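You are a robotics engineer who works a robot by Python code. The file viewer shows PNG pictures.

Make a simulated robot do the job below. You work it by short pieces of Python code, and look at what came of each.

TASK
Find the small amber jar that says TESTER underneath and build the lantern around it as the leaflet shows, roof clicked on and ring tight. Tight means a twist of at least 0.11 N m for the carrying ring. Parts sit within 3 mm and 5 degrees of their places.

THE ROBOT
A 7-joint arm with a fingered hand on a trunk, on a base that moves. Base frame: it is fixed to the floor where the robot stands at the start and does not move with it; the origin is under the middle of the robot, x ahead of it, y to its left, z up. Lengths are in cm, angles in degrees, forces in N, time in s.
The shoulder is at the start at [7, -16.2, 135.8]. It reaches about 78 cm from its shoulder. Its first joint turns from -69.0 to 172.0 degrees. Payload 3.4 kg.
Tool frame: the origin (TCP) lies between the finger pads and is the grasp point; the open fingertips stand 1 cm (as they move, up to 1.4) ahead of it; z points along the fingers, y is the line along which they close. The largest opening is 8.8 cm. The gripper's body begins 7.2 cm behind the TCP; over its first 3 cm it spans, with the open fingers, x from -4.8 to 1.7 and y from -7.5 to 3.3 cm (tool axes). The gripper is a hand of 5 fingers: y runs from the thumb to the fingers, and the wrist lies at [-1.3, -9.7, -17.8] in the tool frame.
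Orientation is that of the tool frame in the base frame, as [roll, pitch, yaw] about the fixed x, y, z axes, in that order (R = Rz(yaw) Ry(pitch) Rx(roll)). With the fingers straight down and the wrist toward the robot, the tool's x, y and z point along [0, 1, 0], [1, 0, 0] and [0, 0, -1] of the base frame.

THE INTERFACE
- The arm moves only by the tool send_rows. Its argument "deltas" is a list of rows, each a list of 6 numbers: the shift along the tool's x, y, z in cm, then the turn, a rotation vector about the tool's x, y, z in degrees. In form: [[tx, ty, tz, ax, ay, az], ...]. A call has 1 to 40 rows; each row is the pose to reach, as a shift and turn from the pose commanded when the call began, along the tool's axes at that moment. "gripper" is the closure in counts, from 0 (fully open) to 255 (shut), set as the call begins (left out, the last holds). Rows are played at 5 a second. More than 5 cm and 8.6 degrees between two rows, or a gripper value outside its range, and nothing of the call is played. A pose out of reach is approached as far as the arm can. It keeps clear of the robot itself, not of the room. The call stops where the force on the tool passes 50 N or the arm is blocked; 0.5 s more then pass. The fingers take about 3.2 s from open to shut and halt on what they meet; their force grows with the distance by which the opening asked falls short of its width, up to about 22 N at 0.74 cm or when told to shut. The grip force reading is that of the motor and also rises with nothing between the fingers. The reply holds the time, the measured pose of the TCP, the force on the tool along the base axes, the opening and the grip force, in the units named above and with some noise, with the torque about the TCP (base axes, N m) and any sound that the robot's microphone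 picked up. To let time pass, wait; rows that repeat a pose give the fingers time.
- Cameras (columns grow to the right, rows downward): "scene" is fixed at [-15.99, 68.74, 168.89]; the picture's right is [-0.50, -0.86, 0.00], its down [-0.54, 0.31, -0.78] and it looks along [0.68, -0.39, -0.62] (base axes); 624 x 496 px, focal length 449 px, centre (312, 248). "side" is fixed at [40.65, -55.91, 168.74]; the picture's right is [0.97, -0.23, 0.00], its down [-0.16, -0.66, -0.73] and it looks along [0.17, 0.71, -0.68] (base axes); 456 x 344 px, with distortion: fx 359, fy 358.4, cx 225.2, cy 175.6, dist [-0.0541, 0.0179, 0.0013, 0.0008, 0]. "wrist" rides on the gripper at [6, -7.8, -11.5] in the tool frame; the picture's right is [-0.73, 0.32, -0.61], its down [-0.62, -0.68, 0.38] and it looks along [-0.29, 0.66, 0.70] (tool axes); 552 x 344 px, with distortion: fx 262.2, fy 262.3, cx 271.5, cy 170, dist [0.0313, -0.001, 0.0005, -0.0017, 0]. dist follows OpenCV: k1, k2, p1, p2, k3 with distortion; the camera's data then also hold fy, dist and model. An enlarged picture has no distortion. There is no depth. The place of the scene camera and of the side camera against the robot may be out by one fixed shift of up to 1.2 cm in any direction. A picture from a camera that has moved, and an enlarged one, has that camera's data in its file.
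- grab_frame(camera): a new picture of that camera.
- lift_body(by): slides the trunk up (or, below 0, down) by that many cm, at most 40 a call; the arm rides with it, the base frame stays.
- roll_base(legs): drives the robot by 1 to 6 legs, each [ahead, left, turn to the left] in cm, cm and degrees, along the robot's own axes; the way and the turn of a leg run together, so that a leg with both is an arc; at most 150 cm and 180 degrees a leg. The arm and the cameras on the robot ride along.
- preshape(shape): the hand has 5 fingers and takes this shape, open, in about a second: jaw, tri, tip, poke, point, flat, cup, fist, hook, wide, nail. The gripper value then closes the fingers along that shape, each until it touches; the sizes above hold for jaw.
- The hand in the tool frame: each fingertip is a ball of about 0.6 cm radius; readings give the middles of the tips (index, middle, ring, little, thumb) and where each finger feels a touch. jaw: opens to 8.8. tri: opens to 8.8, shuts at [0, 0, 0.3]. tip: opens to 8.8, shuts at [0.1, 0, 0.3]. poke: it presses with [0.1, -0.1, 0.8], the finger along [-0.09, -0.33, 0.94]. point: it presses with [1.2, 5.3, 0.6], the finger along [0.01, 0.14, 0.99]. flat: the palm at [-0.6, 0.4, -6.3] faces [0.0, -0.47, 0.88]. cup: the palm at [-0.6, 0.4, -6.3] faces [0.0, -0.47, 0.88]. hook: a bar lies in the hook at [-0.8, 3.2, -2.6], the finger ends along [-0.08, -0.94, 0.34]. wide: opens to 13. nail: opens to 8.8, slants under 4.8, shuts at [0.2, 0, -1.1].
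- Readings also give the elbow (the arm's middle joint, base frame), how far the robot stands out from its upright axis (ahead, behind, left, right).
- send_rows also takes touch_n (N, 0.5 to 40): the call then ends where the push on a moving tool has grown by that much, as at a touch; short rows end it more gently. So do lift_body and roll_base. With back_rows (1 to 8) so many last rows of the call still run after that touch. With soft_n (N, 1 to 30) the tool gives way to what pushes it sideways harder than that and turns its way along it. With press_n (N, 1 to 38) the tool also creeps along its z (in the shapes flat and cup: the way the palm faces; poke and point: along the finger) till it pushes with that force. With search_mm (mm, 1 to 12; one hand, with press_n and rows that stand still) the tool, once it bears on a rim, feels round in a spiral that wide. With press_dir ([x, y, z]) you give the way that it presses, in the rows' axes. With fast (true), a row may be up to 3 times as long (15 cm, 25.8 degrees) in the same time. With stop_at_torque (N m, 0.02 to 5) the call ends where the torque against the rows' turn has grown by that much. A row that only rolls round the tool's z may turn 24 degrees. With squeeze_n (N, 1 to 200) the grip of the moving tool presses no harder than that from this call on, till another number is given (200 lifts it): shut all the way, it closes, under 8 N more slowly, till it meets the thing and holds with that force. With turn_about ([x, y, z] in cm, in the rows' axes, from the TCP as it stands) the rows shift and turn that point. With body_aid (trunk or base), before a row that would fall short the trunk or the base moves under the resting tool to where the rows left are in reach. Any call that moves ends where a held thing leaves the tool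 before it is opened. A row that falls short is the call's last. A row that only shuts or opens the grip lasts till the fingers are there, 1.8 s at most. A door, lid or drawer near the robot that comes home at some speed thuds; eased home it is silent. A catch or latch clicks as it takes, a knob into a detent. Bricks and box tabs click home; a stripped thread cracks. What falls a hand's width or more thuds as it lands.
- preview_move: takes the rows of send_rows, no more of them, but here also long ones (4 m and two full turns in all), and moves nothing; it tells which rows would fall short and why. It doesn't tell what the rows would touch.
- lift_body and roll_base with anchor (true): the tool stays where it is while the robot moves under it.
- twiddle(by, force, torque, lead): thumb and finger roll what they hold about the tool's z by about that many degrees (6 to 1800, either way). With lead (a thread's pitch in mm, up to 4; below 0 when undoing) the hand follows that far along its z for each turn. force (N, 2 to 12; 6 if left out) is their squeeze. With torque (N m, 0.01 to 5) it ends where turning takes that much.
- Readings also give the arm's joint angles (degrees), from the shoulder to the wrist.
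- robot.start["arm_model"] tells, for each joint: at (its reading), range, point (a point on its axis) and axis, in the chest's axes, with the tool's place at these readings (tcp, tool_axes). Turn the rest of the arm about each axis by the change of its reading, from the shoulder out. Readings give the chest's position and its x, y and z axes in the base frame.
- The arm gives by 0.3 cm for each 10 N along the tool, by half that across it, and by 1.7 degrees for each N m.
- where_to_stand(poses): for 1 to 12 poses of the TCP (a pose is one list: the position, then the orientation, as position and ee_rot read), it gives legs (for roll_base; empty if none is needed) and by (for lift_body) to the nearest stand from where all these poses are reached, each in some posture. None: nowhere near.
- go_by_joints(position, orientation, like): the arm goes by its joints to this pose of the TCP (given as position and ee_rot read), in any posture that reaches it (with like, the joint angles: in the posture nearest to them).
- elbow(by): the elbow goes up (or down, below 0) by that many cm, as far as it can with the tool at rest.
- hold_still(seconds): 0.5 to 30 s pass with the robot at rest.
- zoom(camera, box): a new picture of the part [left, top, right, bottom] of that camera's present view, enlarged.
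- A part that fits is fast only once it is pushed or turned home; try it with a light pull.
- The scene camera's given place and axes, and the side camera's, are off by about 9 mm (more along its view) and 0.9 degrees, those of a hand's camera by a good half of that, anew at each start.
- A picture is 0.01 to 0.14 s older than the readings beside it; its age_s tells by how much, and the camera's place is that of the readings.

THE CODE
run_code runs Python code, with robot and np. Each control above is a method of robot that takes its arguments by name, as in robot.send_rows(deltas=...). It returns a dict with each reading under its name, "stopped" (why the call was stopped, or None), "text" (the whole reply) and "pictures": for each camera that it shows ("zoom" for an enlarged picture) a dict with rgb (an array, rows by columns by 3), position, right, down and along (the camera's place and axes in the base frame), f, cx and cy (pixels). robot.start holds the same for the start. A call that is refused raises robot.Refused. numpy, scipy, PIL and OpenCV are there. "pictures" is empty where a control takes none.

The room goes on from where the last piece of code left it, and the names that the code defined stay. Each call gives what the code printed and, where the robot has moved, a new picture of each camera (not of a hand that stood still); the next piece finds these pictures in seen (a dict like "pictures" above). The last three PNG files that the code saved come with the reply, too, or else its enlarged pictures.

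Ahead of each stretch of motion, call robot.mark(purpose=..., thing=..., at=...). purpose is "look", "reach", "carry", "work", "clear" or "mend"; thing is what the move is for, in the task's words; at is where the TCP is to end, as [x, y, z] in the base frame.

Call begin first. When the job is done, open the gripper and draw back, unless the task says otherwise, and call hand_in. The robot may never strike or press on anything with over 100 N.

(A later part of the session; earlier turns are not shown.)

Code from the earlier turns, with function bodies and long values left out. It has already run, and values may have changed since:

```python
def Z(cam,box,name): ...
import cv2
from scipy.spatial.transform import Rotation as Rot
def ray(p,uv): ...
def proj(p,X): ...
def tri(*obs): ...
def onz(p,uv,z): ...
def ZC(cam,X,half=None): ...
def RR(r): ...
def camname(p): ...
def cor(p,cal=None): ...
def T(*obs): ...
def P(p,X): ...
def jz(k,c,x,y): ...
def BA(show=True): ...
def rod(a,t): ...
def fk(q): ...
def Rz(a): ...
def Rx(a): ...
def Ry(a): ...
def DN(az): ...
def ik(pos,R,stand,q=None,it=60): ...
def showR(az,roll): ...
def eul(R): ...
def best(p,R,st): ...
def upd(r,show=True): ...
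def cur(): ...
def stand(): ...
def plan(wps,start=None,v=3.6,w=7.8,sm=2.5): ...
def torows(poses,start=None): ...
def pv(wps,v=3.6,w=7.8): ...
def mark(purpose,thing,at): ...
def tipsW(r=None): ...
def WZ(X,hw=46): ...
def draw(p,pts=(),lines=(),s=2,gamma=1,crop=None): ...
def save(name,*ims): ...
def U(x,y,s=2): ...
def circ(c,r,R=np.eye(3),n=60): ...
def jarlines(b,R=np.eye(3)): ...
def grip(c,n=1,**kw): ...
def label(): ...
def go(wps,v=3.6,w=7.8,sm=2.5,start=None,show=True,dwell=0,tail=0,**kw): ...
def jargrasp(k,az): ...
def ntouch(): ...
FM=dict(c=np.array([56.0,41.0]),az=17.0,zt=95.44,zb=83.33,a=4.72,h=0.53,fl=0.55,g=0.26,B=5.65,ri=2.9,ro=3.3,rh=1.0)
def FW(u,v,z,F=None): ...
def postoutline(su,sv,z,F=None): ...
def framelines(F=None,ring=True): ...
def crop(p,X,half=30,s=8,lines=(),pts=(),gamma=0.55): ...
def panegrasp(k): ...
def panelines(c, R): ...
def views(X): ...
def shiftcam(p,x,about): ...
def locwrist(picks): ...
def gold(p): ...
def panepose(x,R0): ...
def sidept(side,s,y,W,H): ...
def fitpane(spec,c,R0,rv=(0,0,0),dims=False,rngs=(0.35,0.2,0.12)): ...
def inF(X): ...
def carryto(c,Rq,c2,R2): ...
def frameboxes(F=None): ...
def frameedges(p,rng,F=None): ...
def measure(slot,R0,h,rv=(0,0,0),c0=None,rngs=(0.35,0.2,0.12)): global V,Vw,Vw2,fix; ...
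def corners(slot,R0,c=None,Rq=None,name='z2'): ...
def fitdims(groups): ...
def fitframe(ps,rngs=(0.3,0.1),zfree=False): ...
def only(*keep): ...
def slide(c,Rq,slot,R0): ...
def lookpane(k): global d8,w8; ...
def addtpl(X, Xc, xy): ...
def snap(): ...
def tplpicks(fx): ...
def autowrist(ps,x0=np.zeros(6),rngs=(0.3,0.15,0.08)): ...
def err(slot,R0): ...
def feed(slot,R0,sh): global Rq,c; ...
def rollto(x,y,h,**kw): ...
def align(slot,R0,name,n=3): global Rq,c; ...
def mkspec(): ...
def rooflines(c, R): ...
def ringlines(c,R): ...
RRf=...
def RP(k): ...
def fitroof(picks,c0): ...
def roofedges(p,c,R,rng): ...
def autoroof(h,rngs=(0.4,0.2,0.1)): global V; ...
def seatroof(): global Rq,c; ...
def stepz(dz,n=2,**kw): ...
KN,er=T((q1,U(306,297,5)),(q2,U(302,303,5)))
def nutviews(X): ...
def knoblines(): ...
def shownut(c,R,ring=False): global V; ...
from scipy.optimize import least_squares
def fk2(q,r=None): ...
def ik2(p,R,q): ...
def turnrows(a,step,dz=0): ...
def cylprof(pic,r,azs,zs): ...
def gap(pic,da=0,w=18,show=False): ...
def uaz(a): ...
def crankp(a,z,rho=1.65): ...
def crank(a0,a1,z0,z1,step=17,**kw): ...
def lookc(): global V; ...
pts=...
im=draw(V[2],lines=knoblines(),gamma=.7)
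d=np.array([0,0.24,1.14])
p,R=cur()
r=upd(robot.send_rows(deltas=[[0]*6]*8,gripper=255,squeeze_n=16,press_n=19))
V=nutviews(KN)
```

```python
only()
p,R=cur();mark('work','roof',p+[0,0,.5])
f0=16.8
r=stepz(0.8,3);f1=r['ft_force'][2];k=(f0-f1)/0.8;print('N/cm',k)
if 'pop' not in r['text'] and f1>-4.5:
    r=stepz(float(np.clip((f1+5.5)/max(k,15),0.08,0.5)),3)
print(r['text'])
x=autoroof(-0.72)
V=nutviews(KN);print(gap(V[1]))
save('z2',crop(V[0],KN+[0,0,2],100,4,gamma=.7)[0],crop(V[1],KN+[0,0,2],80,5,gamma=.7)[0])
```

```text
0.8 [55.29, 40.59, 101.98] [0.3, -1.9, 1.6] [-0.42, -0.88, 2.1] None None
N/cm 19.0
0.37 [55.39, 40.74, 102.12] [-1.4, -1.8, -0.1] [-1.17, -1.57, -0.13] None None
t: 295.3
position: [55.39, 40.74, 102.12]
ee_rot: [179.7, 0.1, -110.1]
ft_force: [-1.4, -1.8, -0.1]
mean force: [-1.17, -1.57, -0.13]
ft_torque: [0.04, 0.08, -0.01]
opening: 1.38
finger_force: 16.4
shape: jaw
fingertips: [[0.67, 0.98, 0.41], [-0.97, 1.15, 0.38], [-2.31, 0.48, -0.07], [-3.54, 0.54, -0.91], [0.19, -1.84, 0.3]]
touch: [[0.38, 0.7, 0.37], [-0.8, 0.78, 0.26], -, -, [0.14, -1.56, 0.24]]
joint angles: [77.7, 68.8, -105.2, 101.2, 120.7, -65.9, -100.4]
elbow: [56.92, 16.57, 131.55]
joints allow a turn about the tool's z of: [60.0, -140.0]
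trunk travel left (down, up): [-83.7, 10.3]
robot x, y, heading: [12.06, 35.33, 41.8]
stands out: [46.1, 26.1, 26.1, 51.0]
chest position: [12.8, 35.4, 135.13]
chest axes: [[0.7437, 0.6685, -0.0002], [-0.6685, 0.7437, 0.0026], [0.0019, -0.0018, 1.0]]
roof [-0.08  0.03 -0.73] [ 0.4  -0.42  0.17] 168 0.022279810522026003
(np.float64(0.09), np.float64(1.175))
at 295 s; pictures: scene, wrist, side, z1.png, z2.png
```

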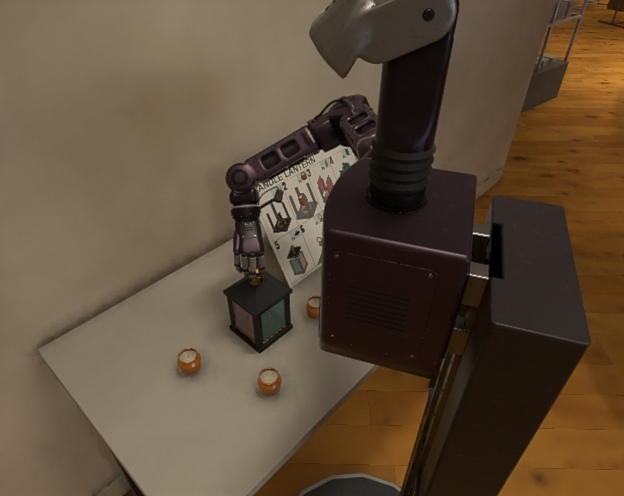

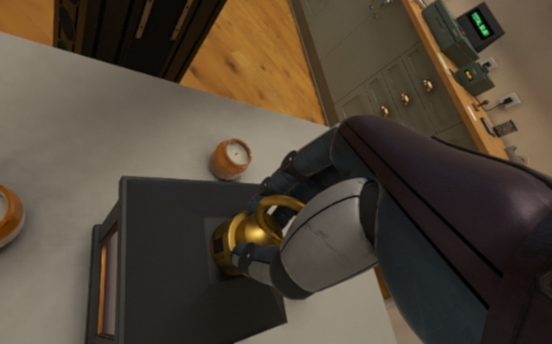

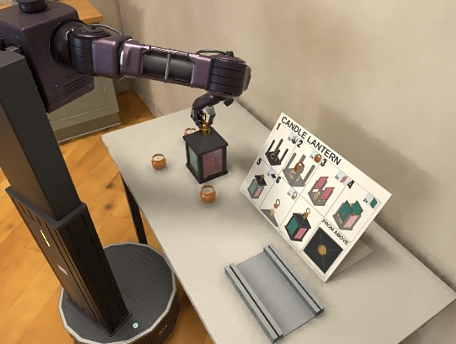

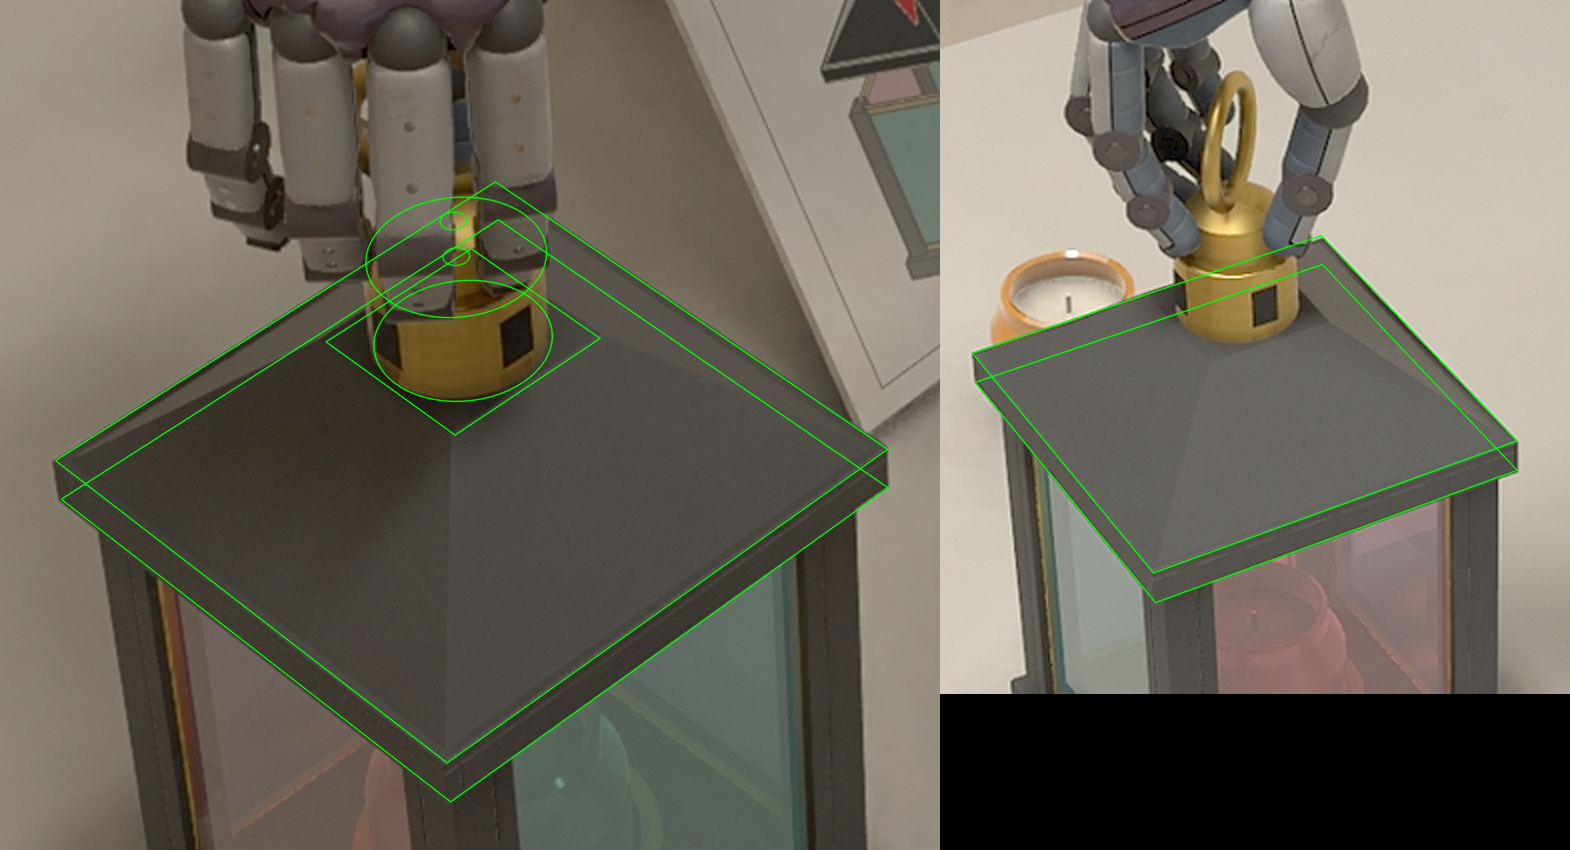

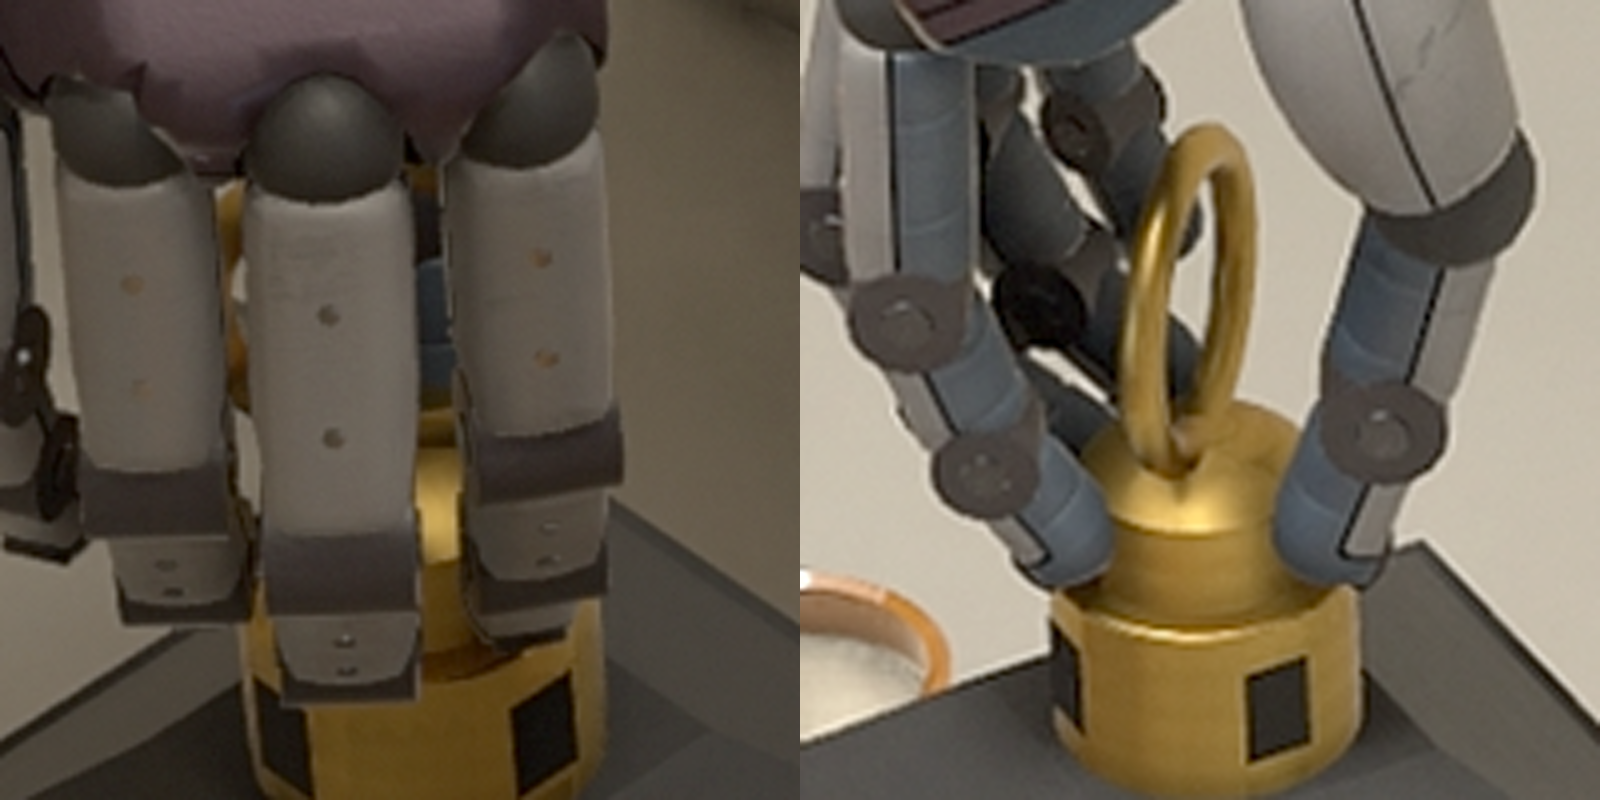

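```python
only()
p,R=cur();mark('work','roof',p+[0,0,.3])
r=stepz(0.32,2)
print(r['fingertips'],r['touch'],r['ft_torque'],'pop' in r['text'])
x=autoroof(-0.72)
V=nutviews(KN);print(gap(V[1]))
save('z2',crop(V[0],KN+[0,0,2],100,4,gamma=.7)[0],crop(V[1],KN+[0,0,2],80,5,gamma=.7)[0]);only('z2')
```

```text
0.32 [55.61, 40.75, 102.4] [-0.4, 0.4, -2.8] [-0.82, -0.29, -2.22] pop None
[[0.51, 0.99, 0.33], [-0.99, 1.21, 0.39], [-2.31, 0.48, -0.07], [-3.54, 0.54, -0.91], [0.21, -1.83, 0.28]] [[0.23, 0.66, 0.31], [-0.81, 0.88, 0.26], None, None, [-0.02, -1.5, 0.17]] [0.03, 0.05, 0.02] True
roof [ 0.04 -0.06 -0.4 ] [-1.73  0.72  0.33] 152 0.01955317216057566
(np.float64(0.295), np.float64(1.59))
at 297 s; pictures: scene, wrist, side, z2.png
```

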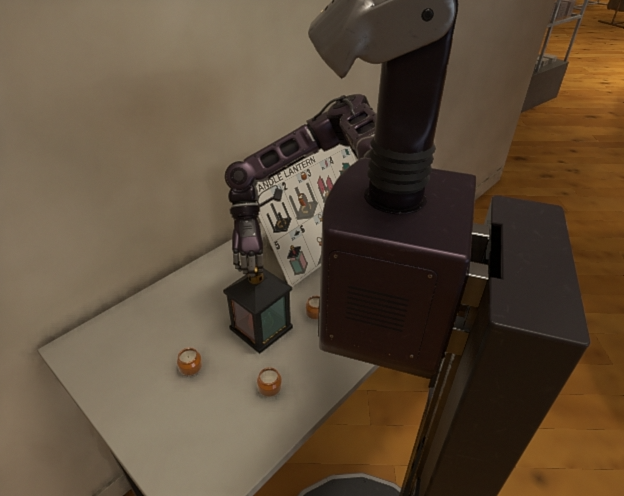

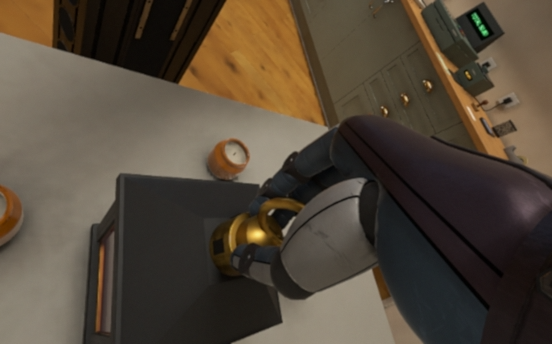

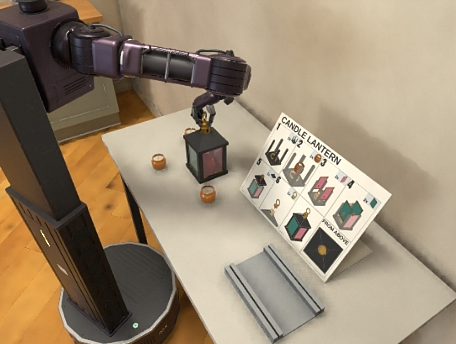

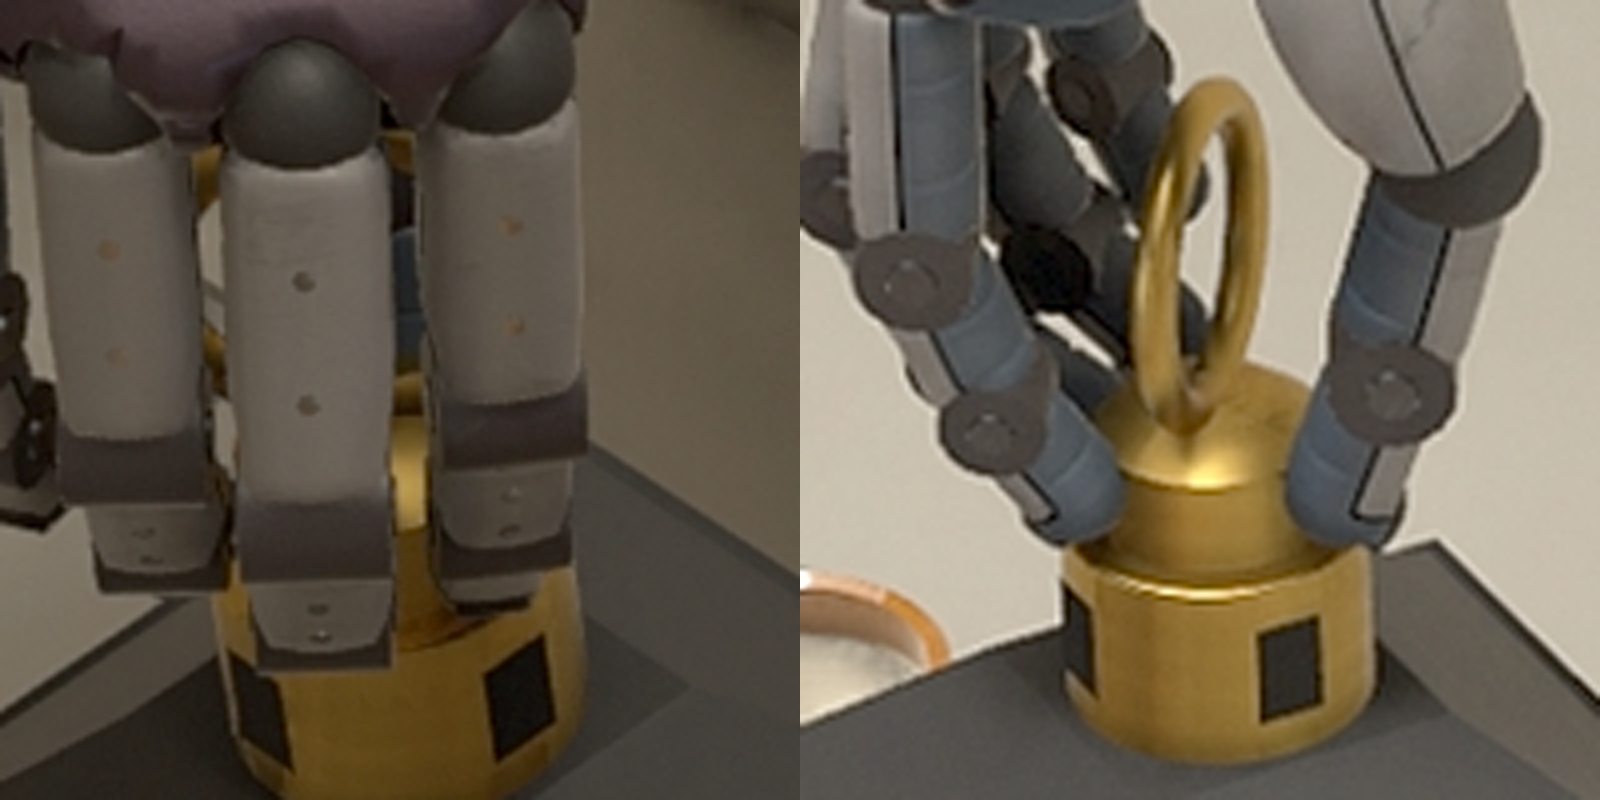

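```python
only()
p,R=cur();mark('mend','roof',p+[0,0,2.2])
r=go([(p+[0,0,2.2],R,.6)],sm=1.5,gripper=255,squeeze_n=9)
c1,R1=autoroof(1.8)
c2,R2=autoroof(1.8)
V=nutviews(KN+[0,0,2.5])
save('z2',crop(V[0],KN+[0,0,4.5],100,4,gamma=.7)[0],crop(V[1],KN+[0,0,4.5],80,5,gamma=.7)[0])
```

```text
t: 298.1
position: [55.42, 40.66, 104.92]
ee_rot: [179.8, 0.1, -110.1]
ft_force: [-0.6, -0.3, -2.2]
ft_torque: [0.01, 0.01, -0.02]
opening: 1.42
finger_force: 9.1
shape: jaw
fingertips: [[0.51, 0.99, 0.33], [-0.89, 1.18, 0.34], [-2.31, 0.48, -0.07], [-3.54, 0.54, -0.91], [0.06, -1.81, 0.3]]
touch: [[0.13, 0.71, 0.26], [-0.83, 0.83, 0.29], -, -, [-0.05, -1.53, 0.25]]
joint angles: [80.4, 70.7, -103.3, 104.1, 120.8, -69.0, -97.3]
elbow: [56.68, 15.38, 132.57]
joints allow a turn about the tool's z of: [70.0, -130.0]
chest position: [12.83, 35.37, 135.04]
--
roof [-0.06 -0.18  1.9 ] [-2.    0.04  1.24] 151 0.019080550628082487
roof [-0.05 -0.17  1.9 ] [-1.99 -0.04  1.27] 150 0.02028605240599281
at 299 s; pictures: scene, wrist, side, z1.png, z2.png
```

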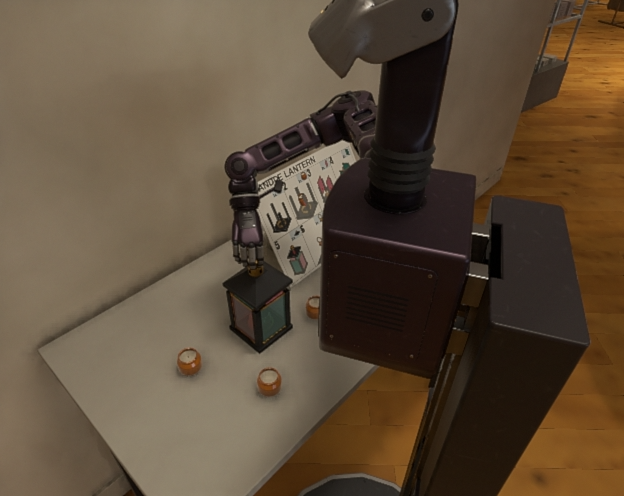

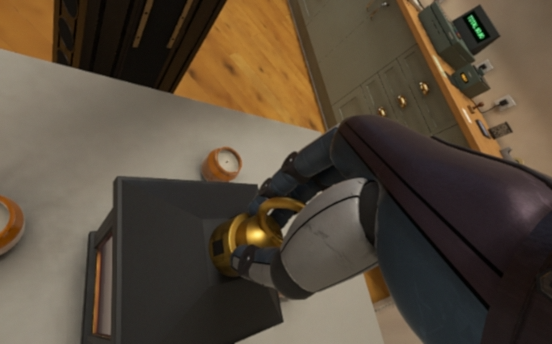

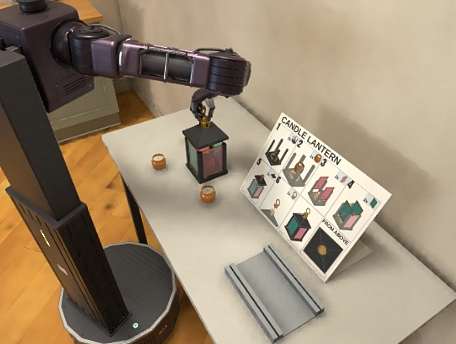

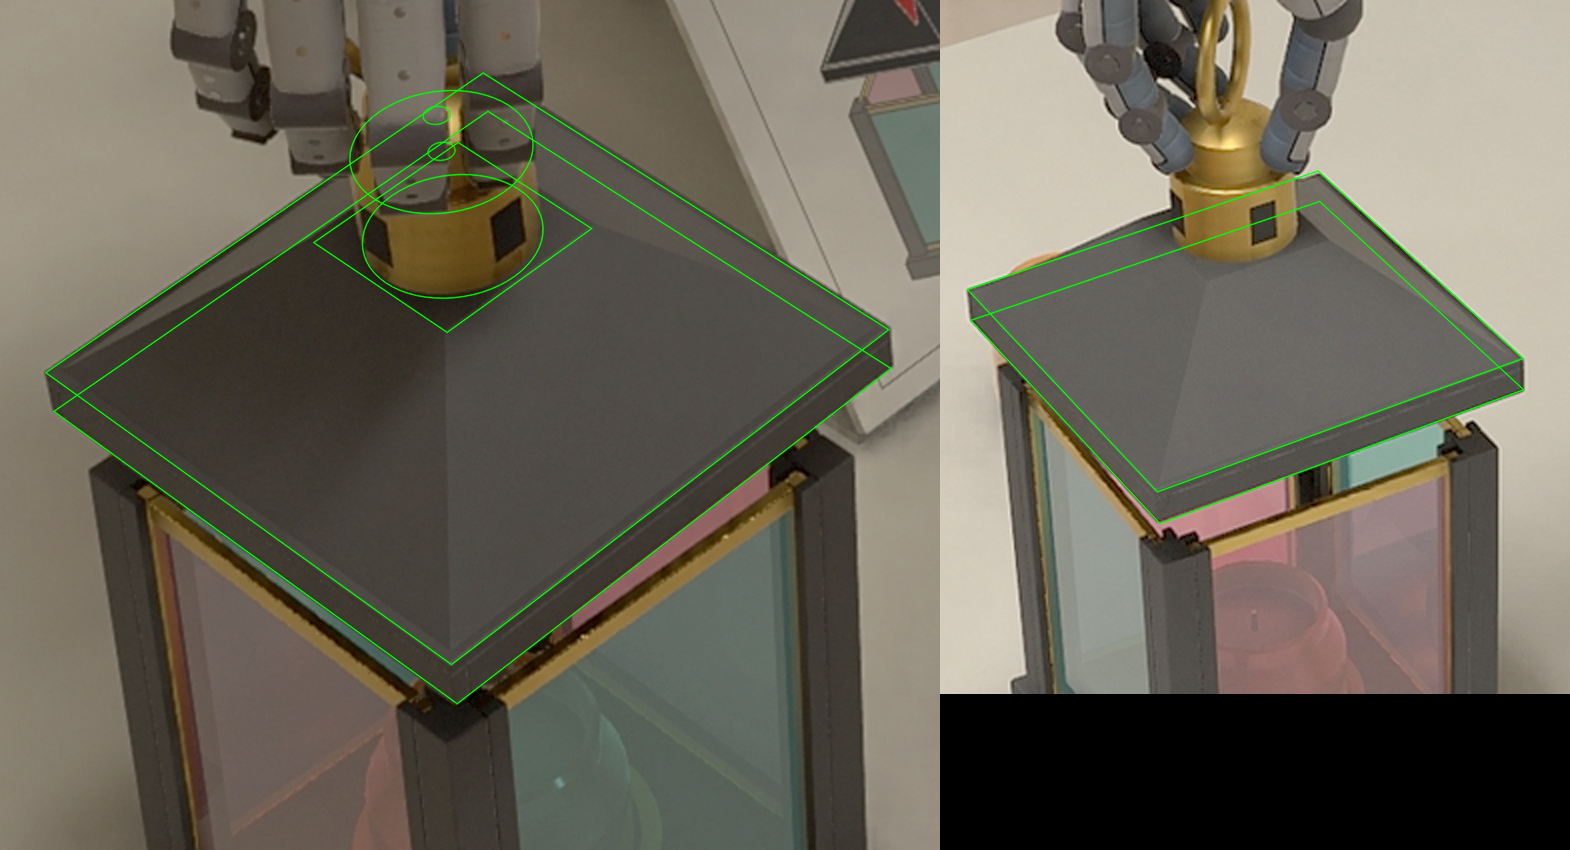

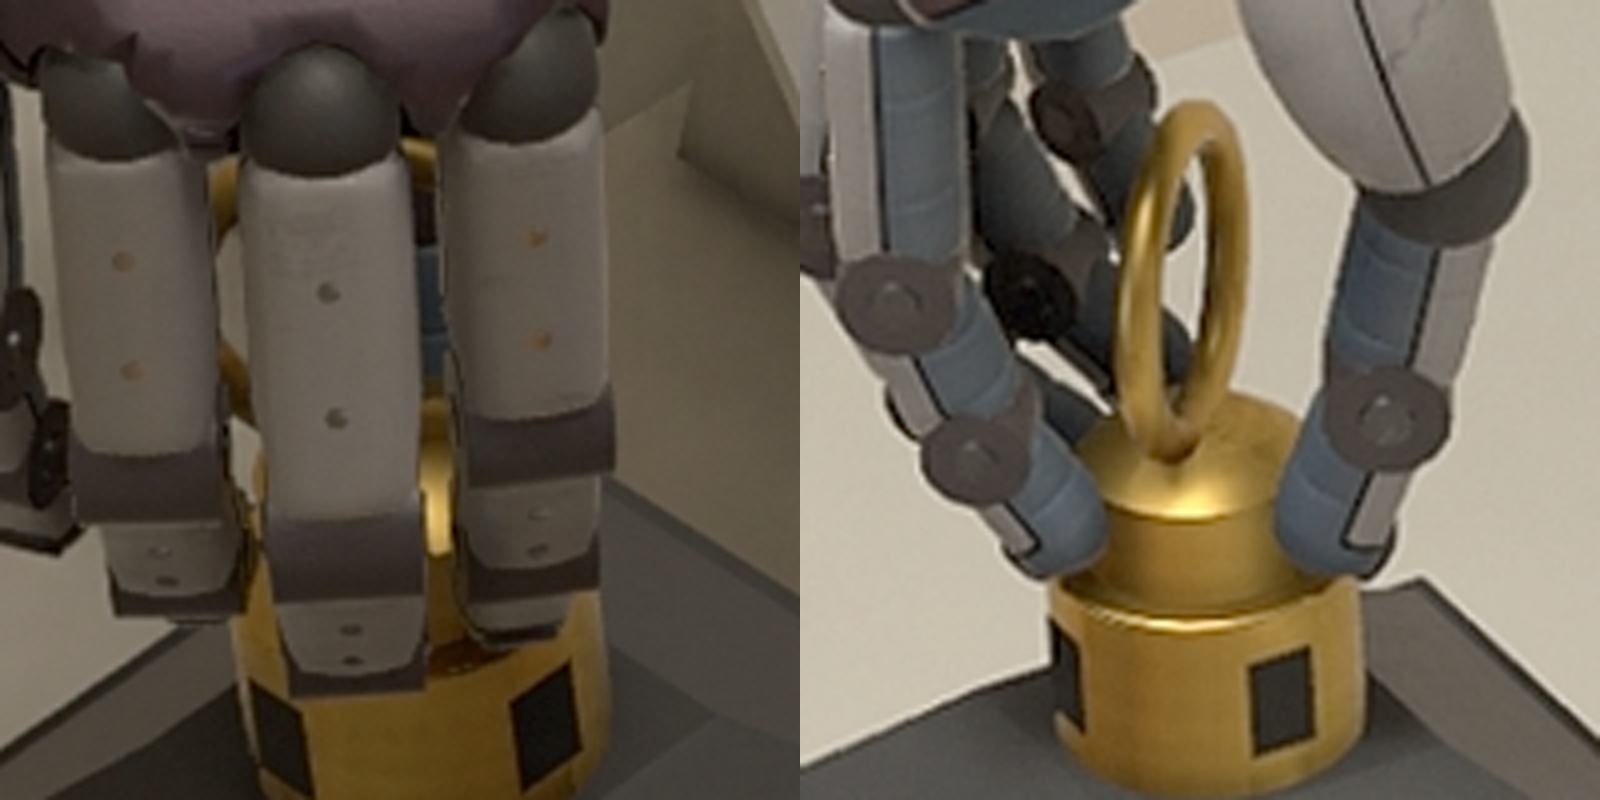

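```python
only()
RRs=RRf@Rot.from_rotvec([0.3,-0.3,0.05],degrees=True).as_matrix()
def roofto(c,Rr,h):
    p,R=cur();dR=RRs@Rr.T;ct=np.r_[FM['c'],FM['zt']+h]
    return ct+dR@(p-c),dR@R
pt,Rt=roofto(c2,R2,0.3)
mark('mend','roof',pt)
r=go([(pt,Rt,.45)],sm=1.5)
c1,R1=autoroof(0.3)
c2,R2=autoroof(0.3)
```

```text
t: 300.2
position: [55.57, 40.69, 103.2]
ee_rot: [178.6, 2.1, -111.0]
ft_force: [0.0, 0.9, -2.7]
ft_torque: [-0.01, -0.01, -0.01]
opening: 1.42
finger_force: 8.7
shape: jaw
fingertips: [[0.51, 0.99, 0.33], [-0.94, 1.09, 0.31], [-2.31, 0.48, -0.07], [-3.54, 0.54, -0.91], [0.23, -1.99, 0.25]]
touch: [[0.29, 0.63, 0.32], [-0.96, 0.88, 0.27], -, -, [0.01, -1.56, 0.28]]
joint angles: [77.5, 70.9, -103.2, 102.5, 121.9, -66.0, -101.1]
elbow: [56.53, 15.43, 131.54]
joints allow a turn about the tool's z of: [60.0, -140.0]
chest position: [12.83, 35.36, 135.04]
--
roof [0.16 0.2  0.36] [ 1.58 -0.61 -0.99] 158 0.01694526445129095
roof [0.16 0.21 0.36] [ 1.6  -0.61 -0.99] 157 0.017060826487585685
at 300 s; pictures: scene, wrist, side, z1.png
```

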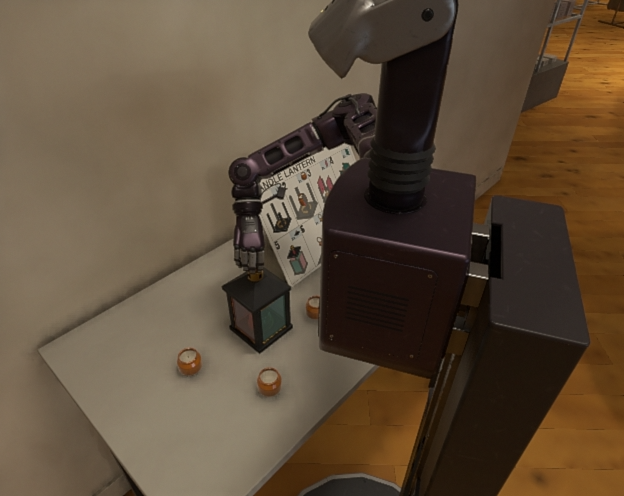

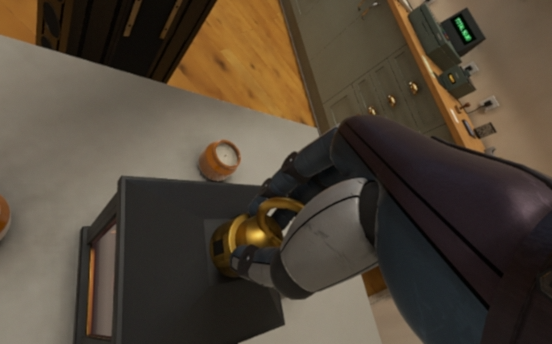

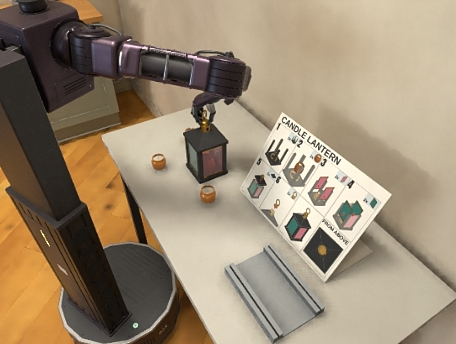

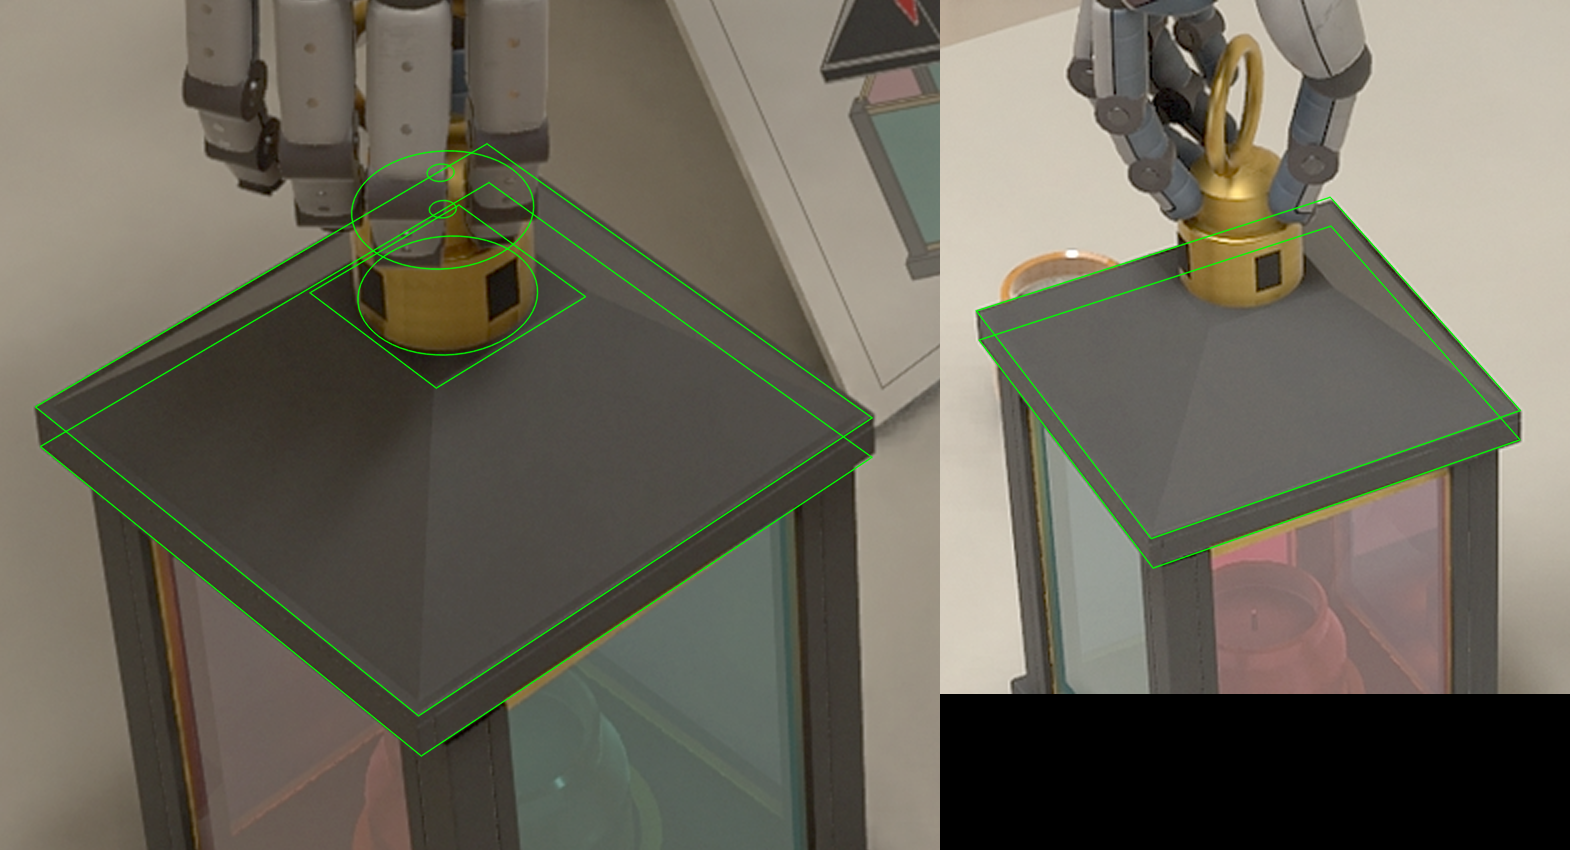

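```python
only()
c2,R2=autoroof(0.35)
pt,Rt=roofto(c2,R2,0.1)
mark('mend','roof',pt-[0,0,.8])
r=go([(pt,Rt,.25)],sm=1.)
c2,R2=autoroof(0.1)
e=inF(c2);ang=np.degrees(Rot.from_matrix(RRs.T@R2).as_rotvec())
print(e,ang)
if np.abs(e[:2]).max()<0.1 and np.abs(ang).max()<0.8:
    pt,Rt=roofto(c2,R2,-0.05);pe,_=roofto(c2,R2,-0.95)
    r=go([(pt,Rt,.1),(pe,Rt,.13)],sm=1.,touch_n=3)
    c2,R2=autoroof(-0.55)
```

```text
roof [0.16 0.2  0.36] [ 1.56 -0.6  -1.  ] 159 0.016600235714914303
t: 301.1
position: [55.54, 40.48, 102.83]
ee_rot: [179.3, 0.8, -110.2]
ft_force: [0.8, -0.8, -3.1]
ft_torque: [0.0, 0.02, 0.03]
opening: 1.42
finger_force: 9.3
shape: jaw
fingertips: [[0.51, 0.99, 0.33], [-0.94, 1.09, 0.31], [-2.31, 0.48, -0.07], [-3.54, 0.54, -0.91], [0.23, -1.99, 0.25]]
touch: [[0.35, 0.61, 0.26], [-0.91, 0.75, 0.32], -, -, [0.05, -1.64, 0.36]]
joint angles: [77.6, 70.2, -103.5, 102.2, 121.0, -66.9, -100.3]
elbow: [57.03, 15.79, 131.76]
joints allow a turn about the tool's z of: [60.0, -140.0]
chest position: [12.83, 35.37, 135.04]
--
roof [ 0.06 -0.09  0.1 ] [ 0.42 -0.47 -0.19] 159 0.017361336318653577
[ 0.06 -0.09  0.1 ] [ 0.12 -0.17 -0.24]
t: 303.6
position: [55.43, 40.58, 102.14]
ee_rot: [179.2, 0.9, -109.7]
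ft_force: [0.1, 0.0, -0.4]
ft_torque: [-0.03, -0.02, 0.0]
opening: 1.43
finger_force: 9.2
shape: jaw
fingertips: [[0.52, 0.92, 0.24], [-0.94, 1.09, 0.31], [-2.31, 0.48, -0.07], [-3.54, 0.54, -0.91], [0.23, -1.99, 0.25]]
touch: [[0.4, 0.55, 0.32], [-0.87, 0.85, 0.28], -, -, [0.04, -1.59, 0.17]]
joint angles: [76.4, 69.3, -103.4, 101.4, 120.8, -66.3, -101.2]
elbow: [56.85, 16.17, 131.18]
joints allow a turn about the tool's z of: [60.0, -140.0]
chest position: [12.82, 35.34, 135.04]
stopped in row 10: the force on the tool changed by as much as was asked; the commanded pose now lies on the row's line, as far along as the tool got
--
roof [-0.02  0.06 -0.63] [ 0.38 -0.46  0.25] 164 0.017646043011279318
at 304 s; pictures: scene, wrist, side, z1.png
```

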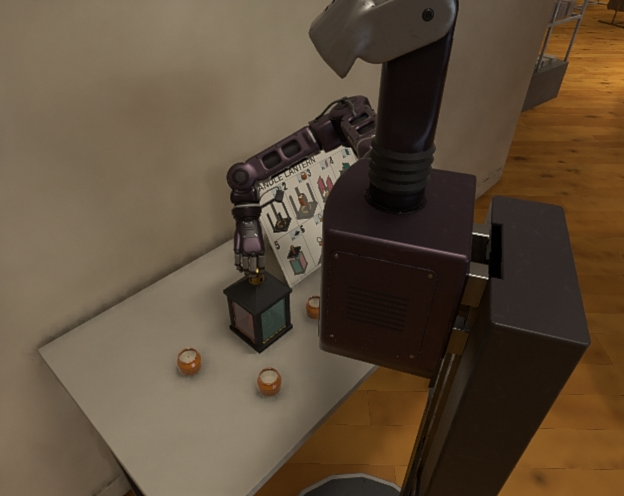

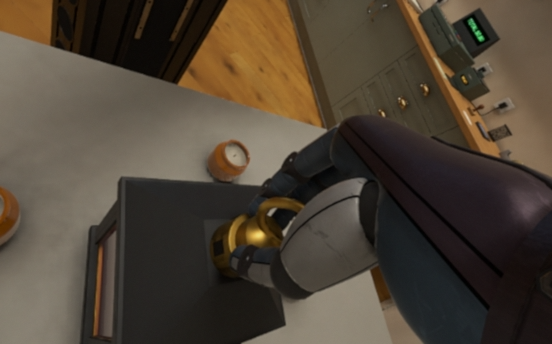

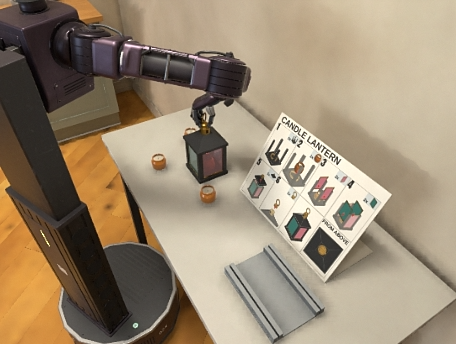

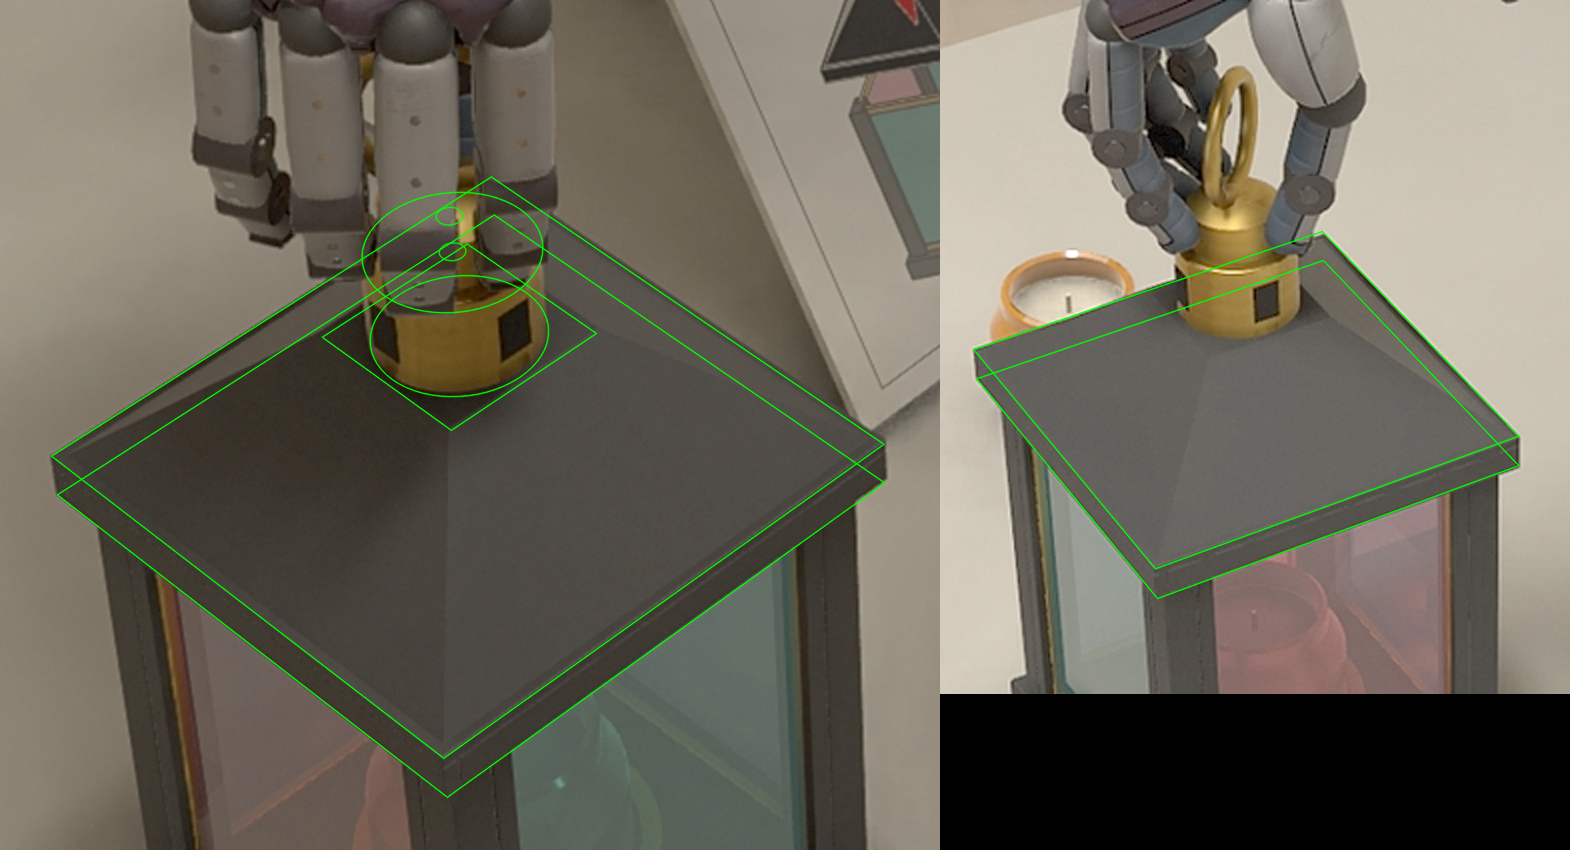

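```python
only()
p,R=cur();mark('mend','roof',p-[0,0,.3])
r=upd(robot.send_rows(deltas=[[0]*6]*10,gripper=255,squeeze_n=16,press_n=22,press_dir=[float(a) for a in R.T@[0,0,-1]]))
x=autoroof(-0.72)
V=nutviews(KN);print(gap(V[1]))
save('z2',crop(V[0],KN+[0,0,2],100,4,gamma=.7)[0],crop(V[1],KN+[0,0,2],80,5,gamma=.7)[0]);only('z2')
```

```text
t: 305.7
position: [55.21, 40.57, 101.92]
ee_rot: [179.1, 1.2, -110.0]
ft_force: [1.5, -1.6, 20.2]
mean force: [0.52, -1.86, 16.16]
ft_torque: [0.05, 0.02, -0.02]
opening: 1.12
finger_force: 15.7
shape: jaw
fingertips: [[0.43, 0.72, 0.31], [-0.85, 0.95, 0.27], [-2.29, 0.42, 0.02], [-3.63, 0.47, -1.02], [0.28, -2.03, 0.35]]
touch: [[0.32, 0.63, 0.47], [-0.69, 0.66, 0.45], -, -, [0.09, -1.76, 0.3]]
joint angles: [75.5, 69.2, -103.1, 100.9, 120.9, -65.7, -102.0]
elbow: [56.74, 16.23, 131.13]
joints allow a turn about the tool's z of: [60.0, -140.0]
chest position: [12.46, 35.38, 135.14]
heard: snap
--
roof [-0.05  0.04 -0.75] [ 0.55 -0.48  0.3 ] 159 0.019634524621242416
(np.float64(0.08), np.float64(1.17))
at 306 s; pictures: scene, wrist, side, z2.png
```

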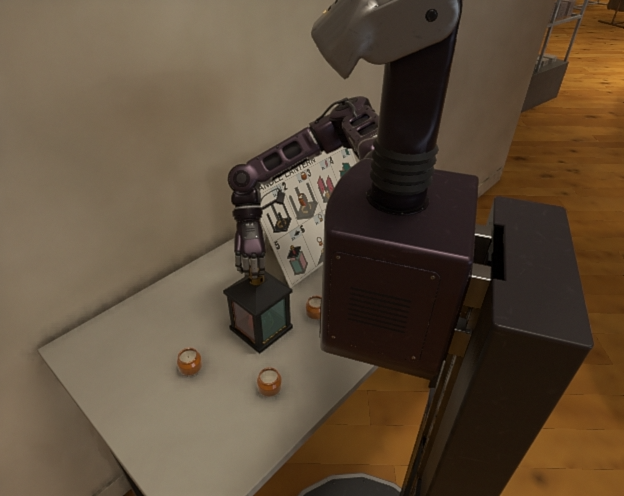

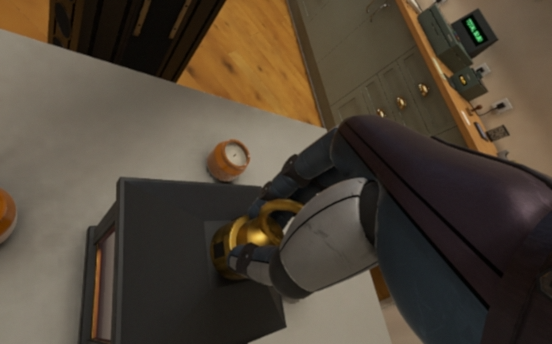

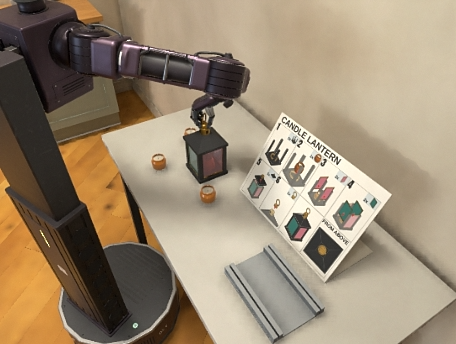

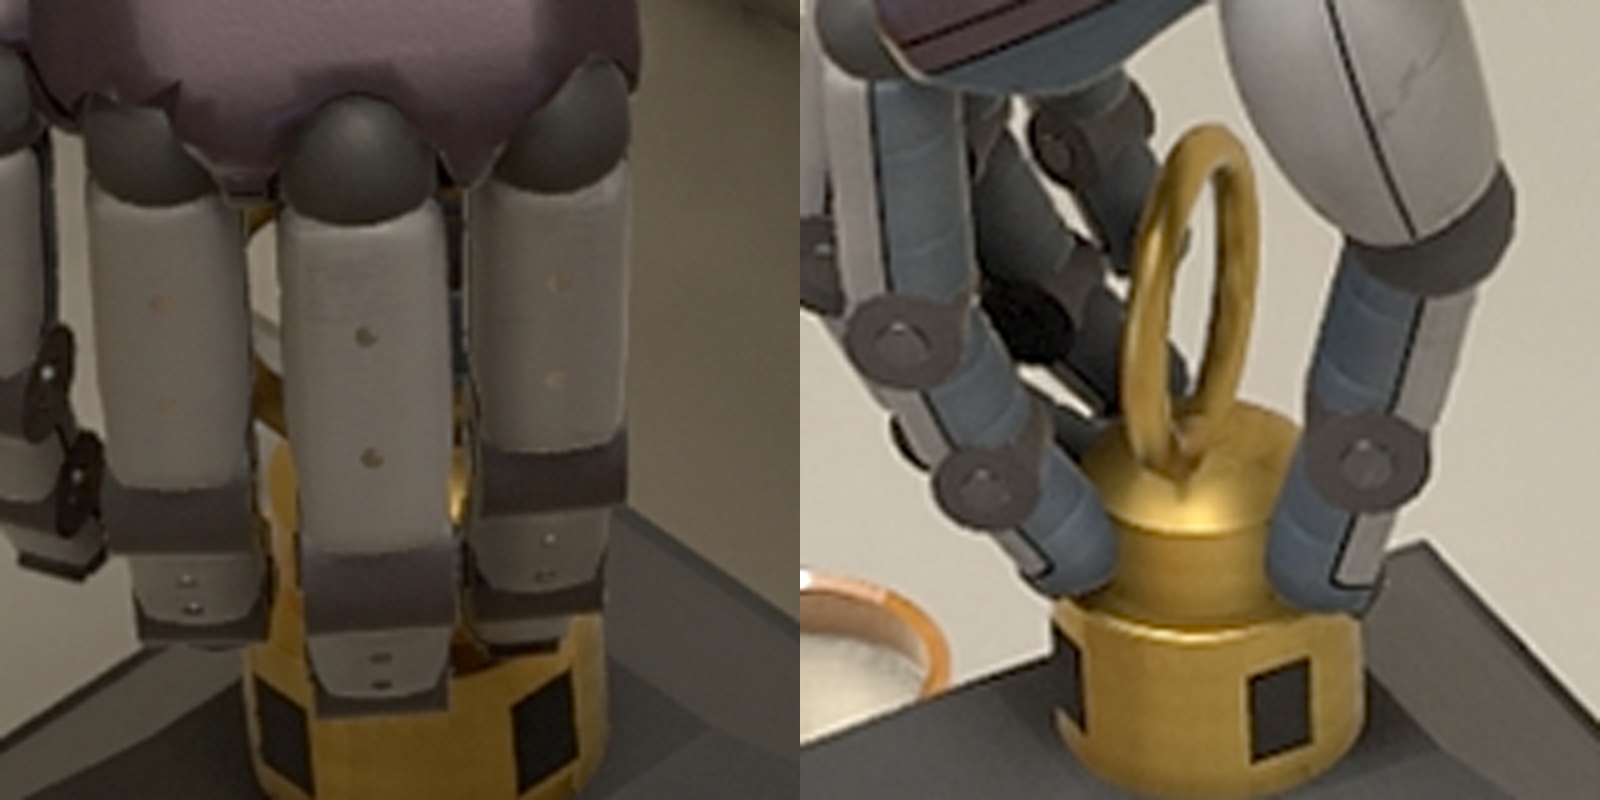

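```python
only()
p,R=cur();pt=np.array([55.77,40.85,102.22])
mark('reach','carrying ring',pt)
d=R.T@[0,0,1.05]
r=upd(robot.send_rows(deltas=[[float(a) for a in d*s]+[0,0,0] for s in(.35,.7,1)],gripper=255,squeeze_n=7.5))
p,R=cur()
r=go([(pt,DN(165),.2)],sm=1.5,dwell=1,gripper=140)
def footfit(show=True):
    global V
    V=nutviews(KN);p,R=cur()
    if show:
        L=[circ(p+R@[-.1,-.1,0]+[0,0,102.15-p[2]],1.3),circ(p+R@[-.1,-.1,0]+[0,0,101.1-p[2]],1.3)]
        save('z2',draw(V[2],lines=L,gamma=.7))
        save('z1',crop(V[0],KN+[0,0,2],100,4,L,gamma=.7)[0],crop(V[1],KN+[0,0,2],80,5,L,gamma=.7)[0])
footfit()
```

```text
t: 306.6
position: [55.35, 40.61, 102.05]
ee_rot: [179.1, 0.8, -109.7]
ft_force: [0.2, -0.4, -1.3]
ft_torque: [0.04, 0.05, 0.01]
opening: 1.08
finger_force: 8.4
shape: jaw
fingertips: [[0.44, 0.82, 0.38], [-1.06, 1.12, 0.44], [-2.29, 0.42, 0.02], [-3.63, 0.47, -1.02], [0.28, -2.03, 0.35]]
touch: [[0.35, 0.49, 0.3], [-0.81, 0.65, 0.42], -, -, [0.04, -1.6, 0.32]]
joint angles: [75.8, 69.5, -102.9, 101.5, 120.6, -66.3, -101.2]
elbow: [56.61, 15.71, 131.24]
joints allow a turn about the tool's z of: [60.0, -140.0]
chest position: [12.83, 35.46, 135.08]
--
t: 309.0
position: [55.71, 41.07, 102.15]
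ee_rot: [-179.8, 0.0, -105.1]
ft_force: [-0.4, 0.3, 0.5]
ft_torque: [-0.03, 0.01, -0.03]
opening: 3.93
finger_force: 0.1
shape: jaw
fingertips: [[0.51, 2.5, 0.28], [-1.01, 2.57, 0.21], [-2.31, 2.58, 0.02], [-3.5, 2.77, -1.08], [0.0, -2.74, 0.26]]
joint angles: [76.4, 67.0, -102.7, 99.6, 119.4, -69.9, -102.8]
elbow: [57.38, 17.24, 131.12]
joints allow a turn about the tool's z of: [70.0, -130.0]
chest position: [12.67, 35.46, 134.99]
--
at 309 s; pictures: scene, wrist, side, z2.png, z1.png
```

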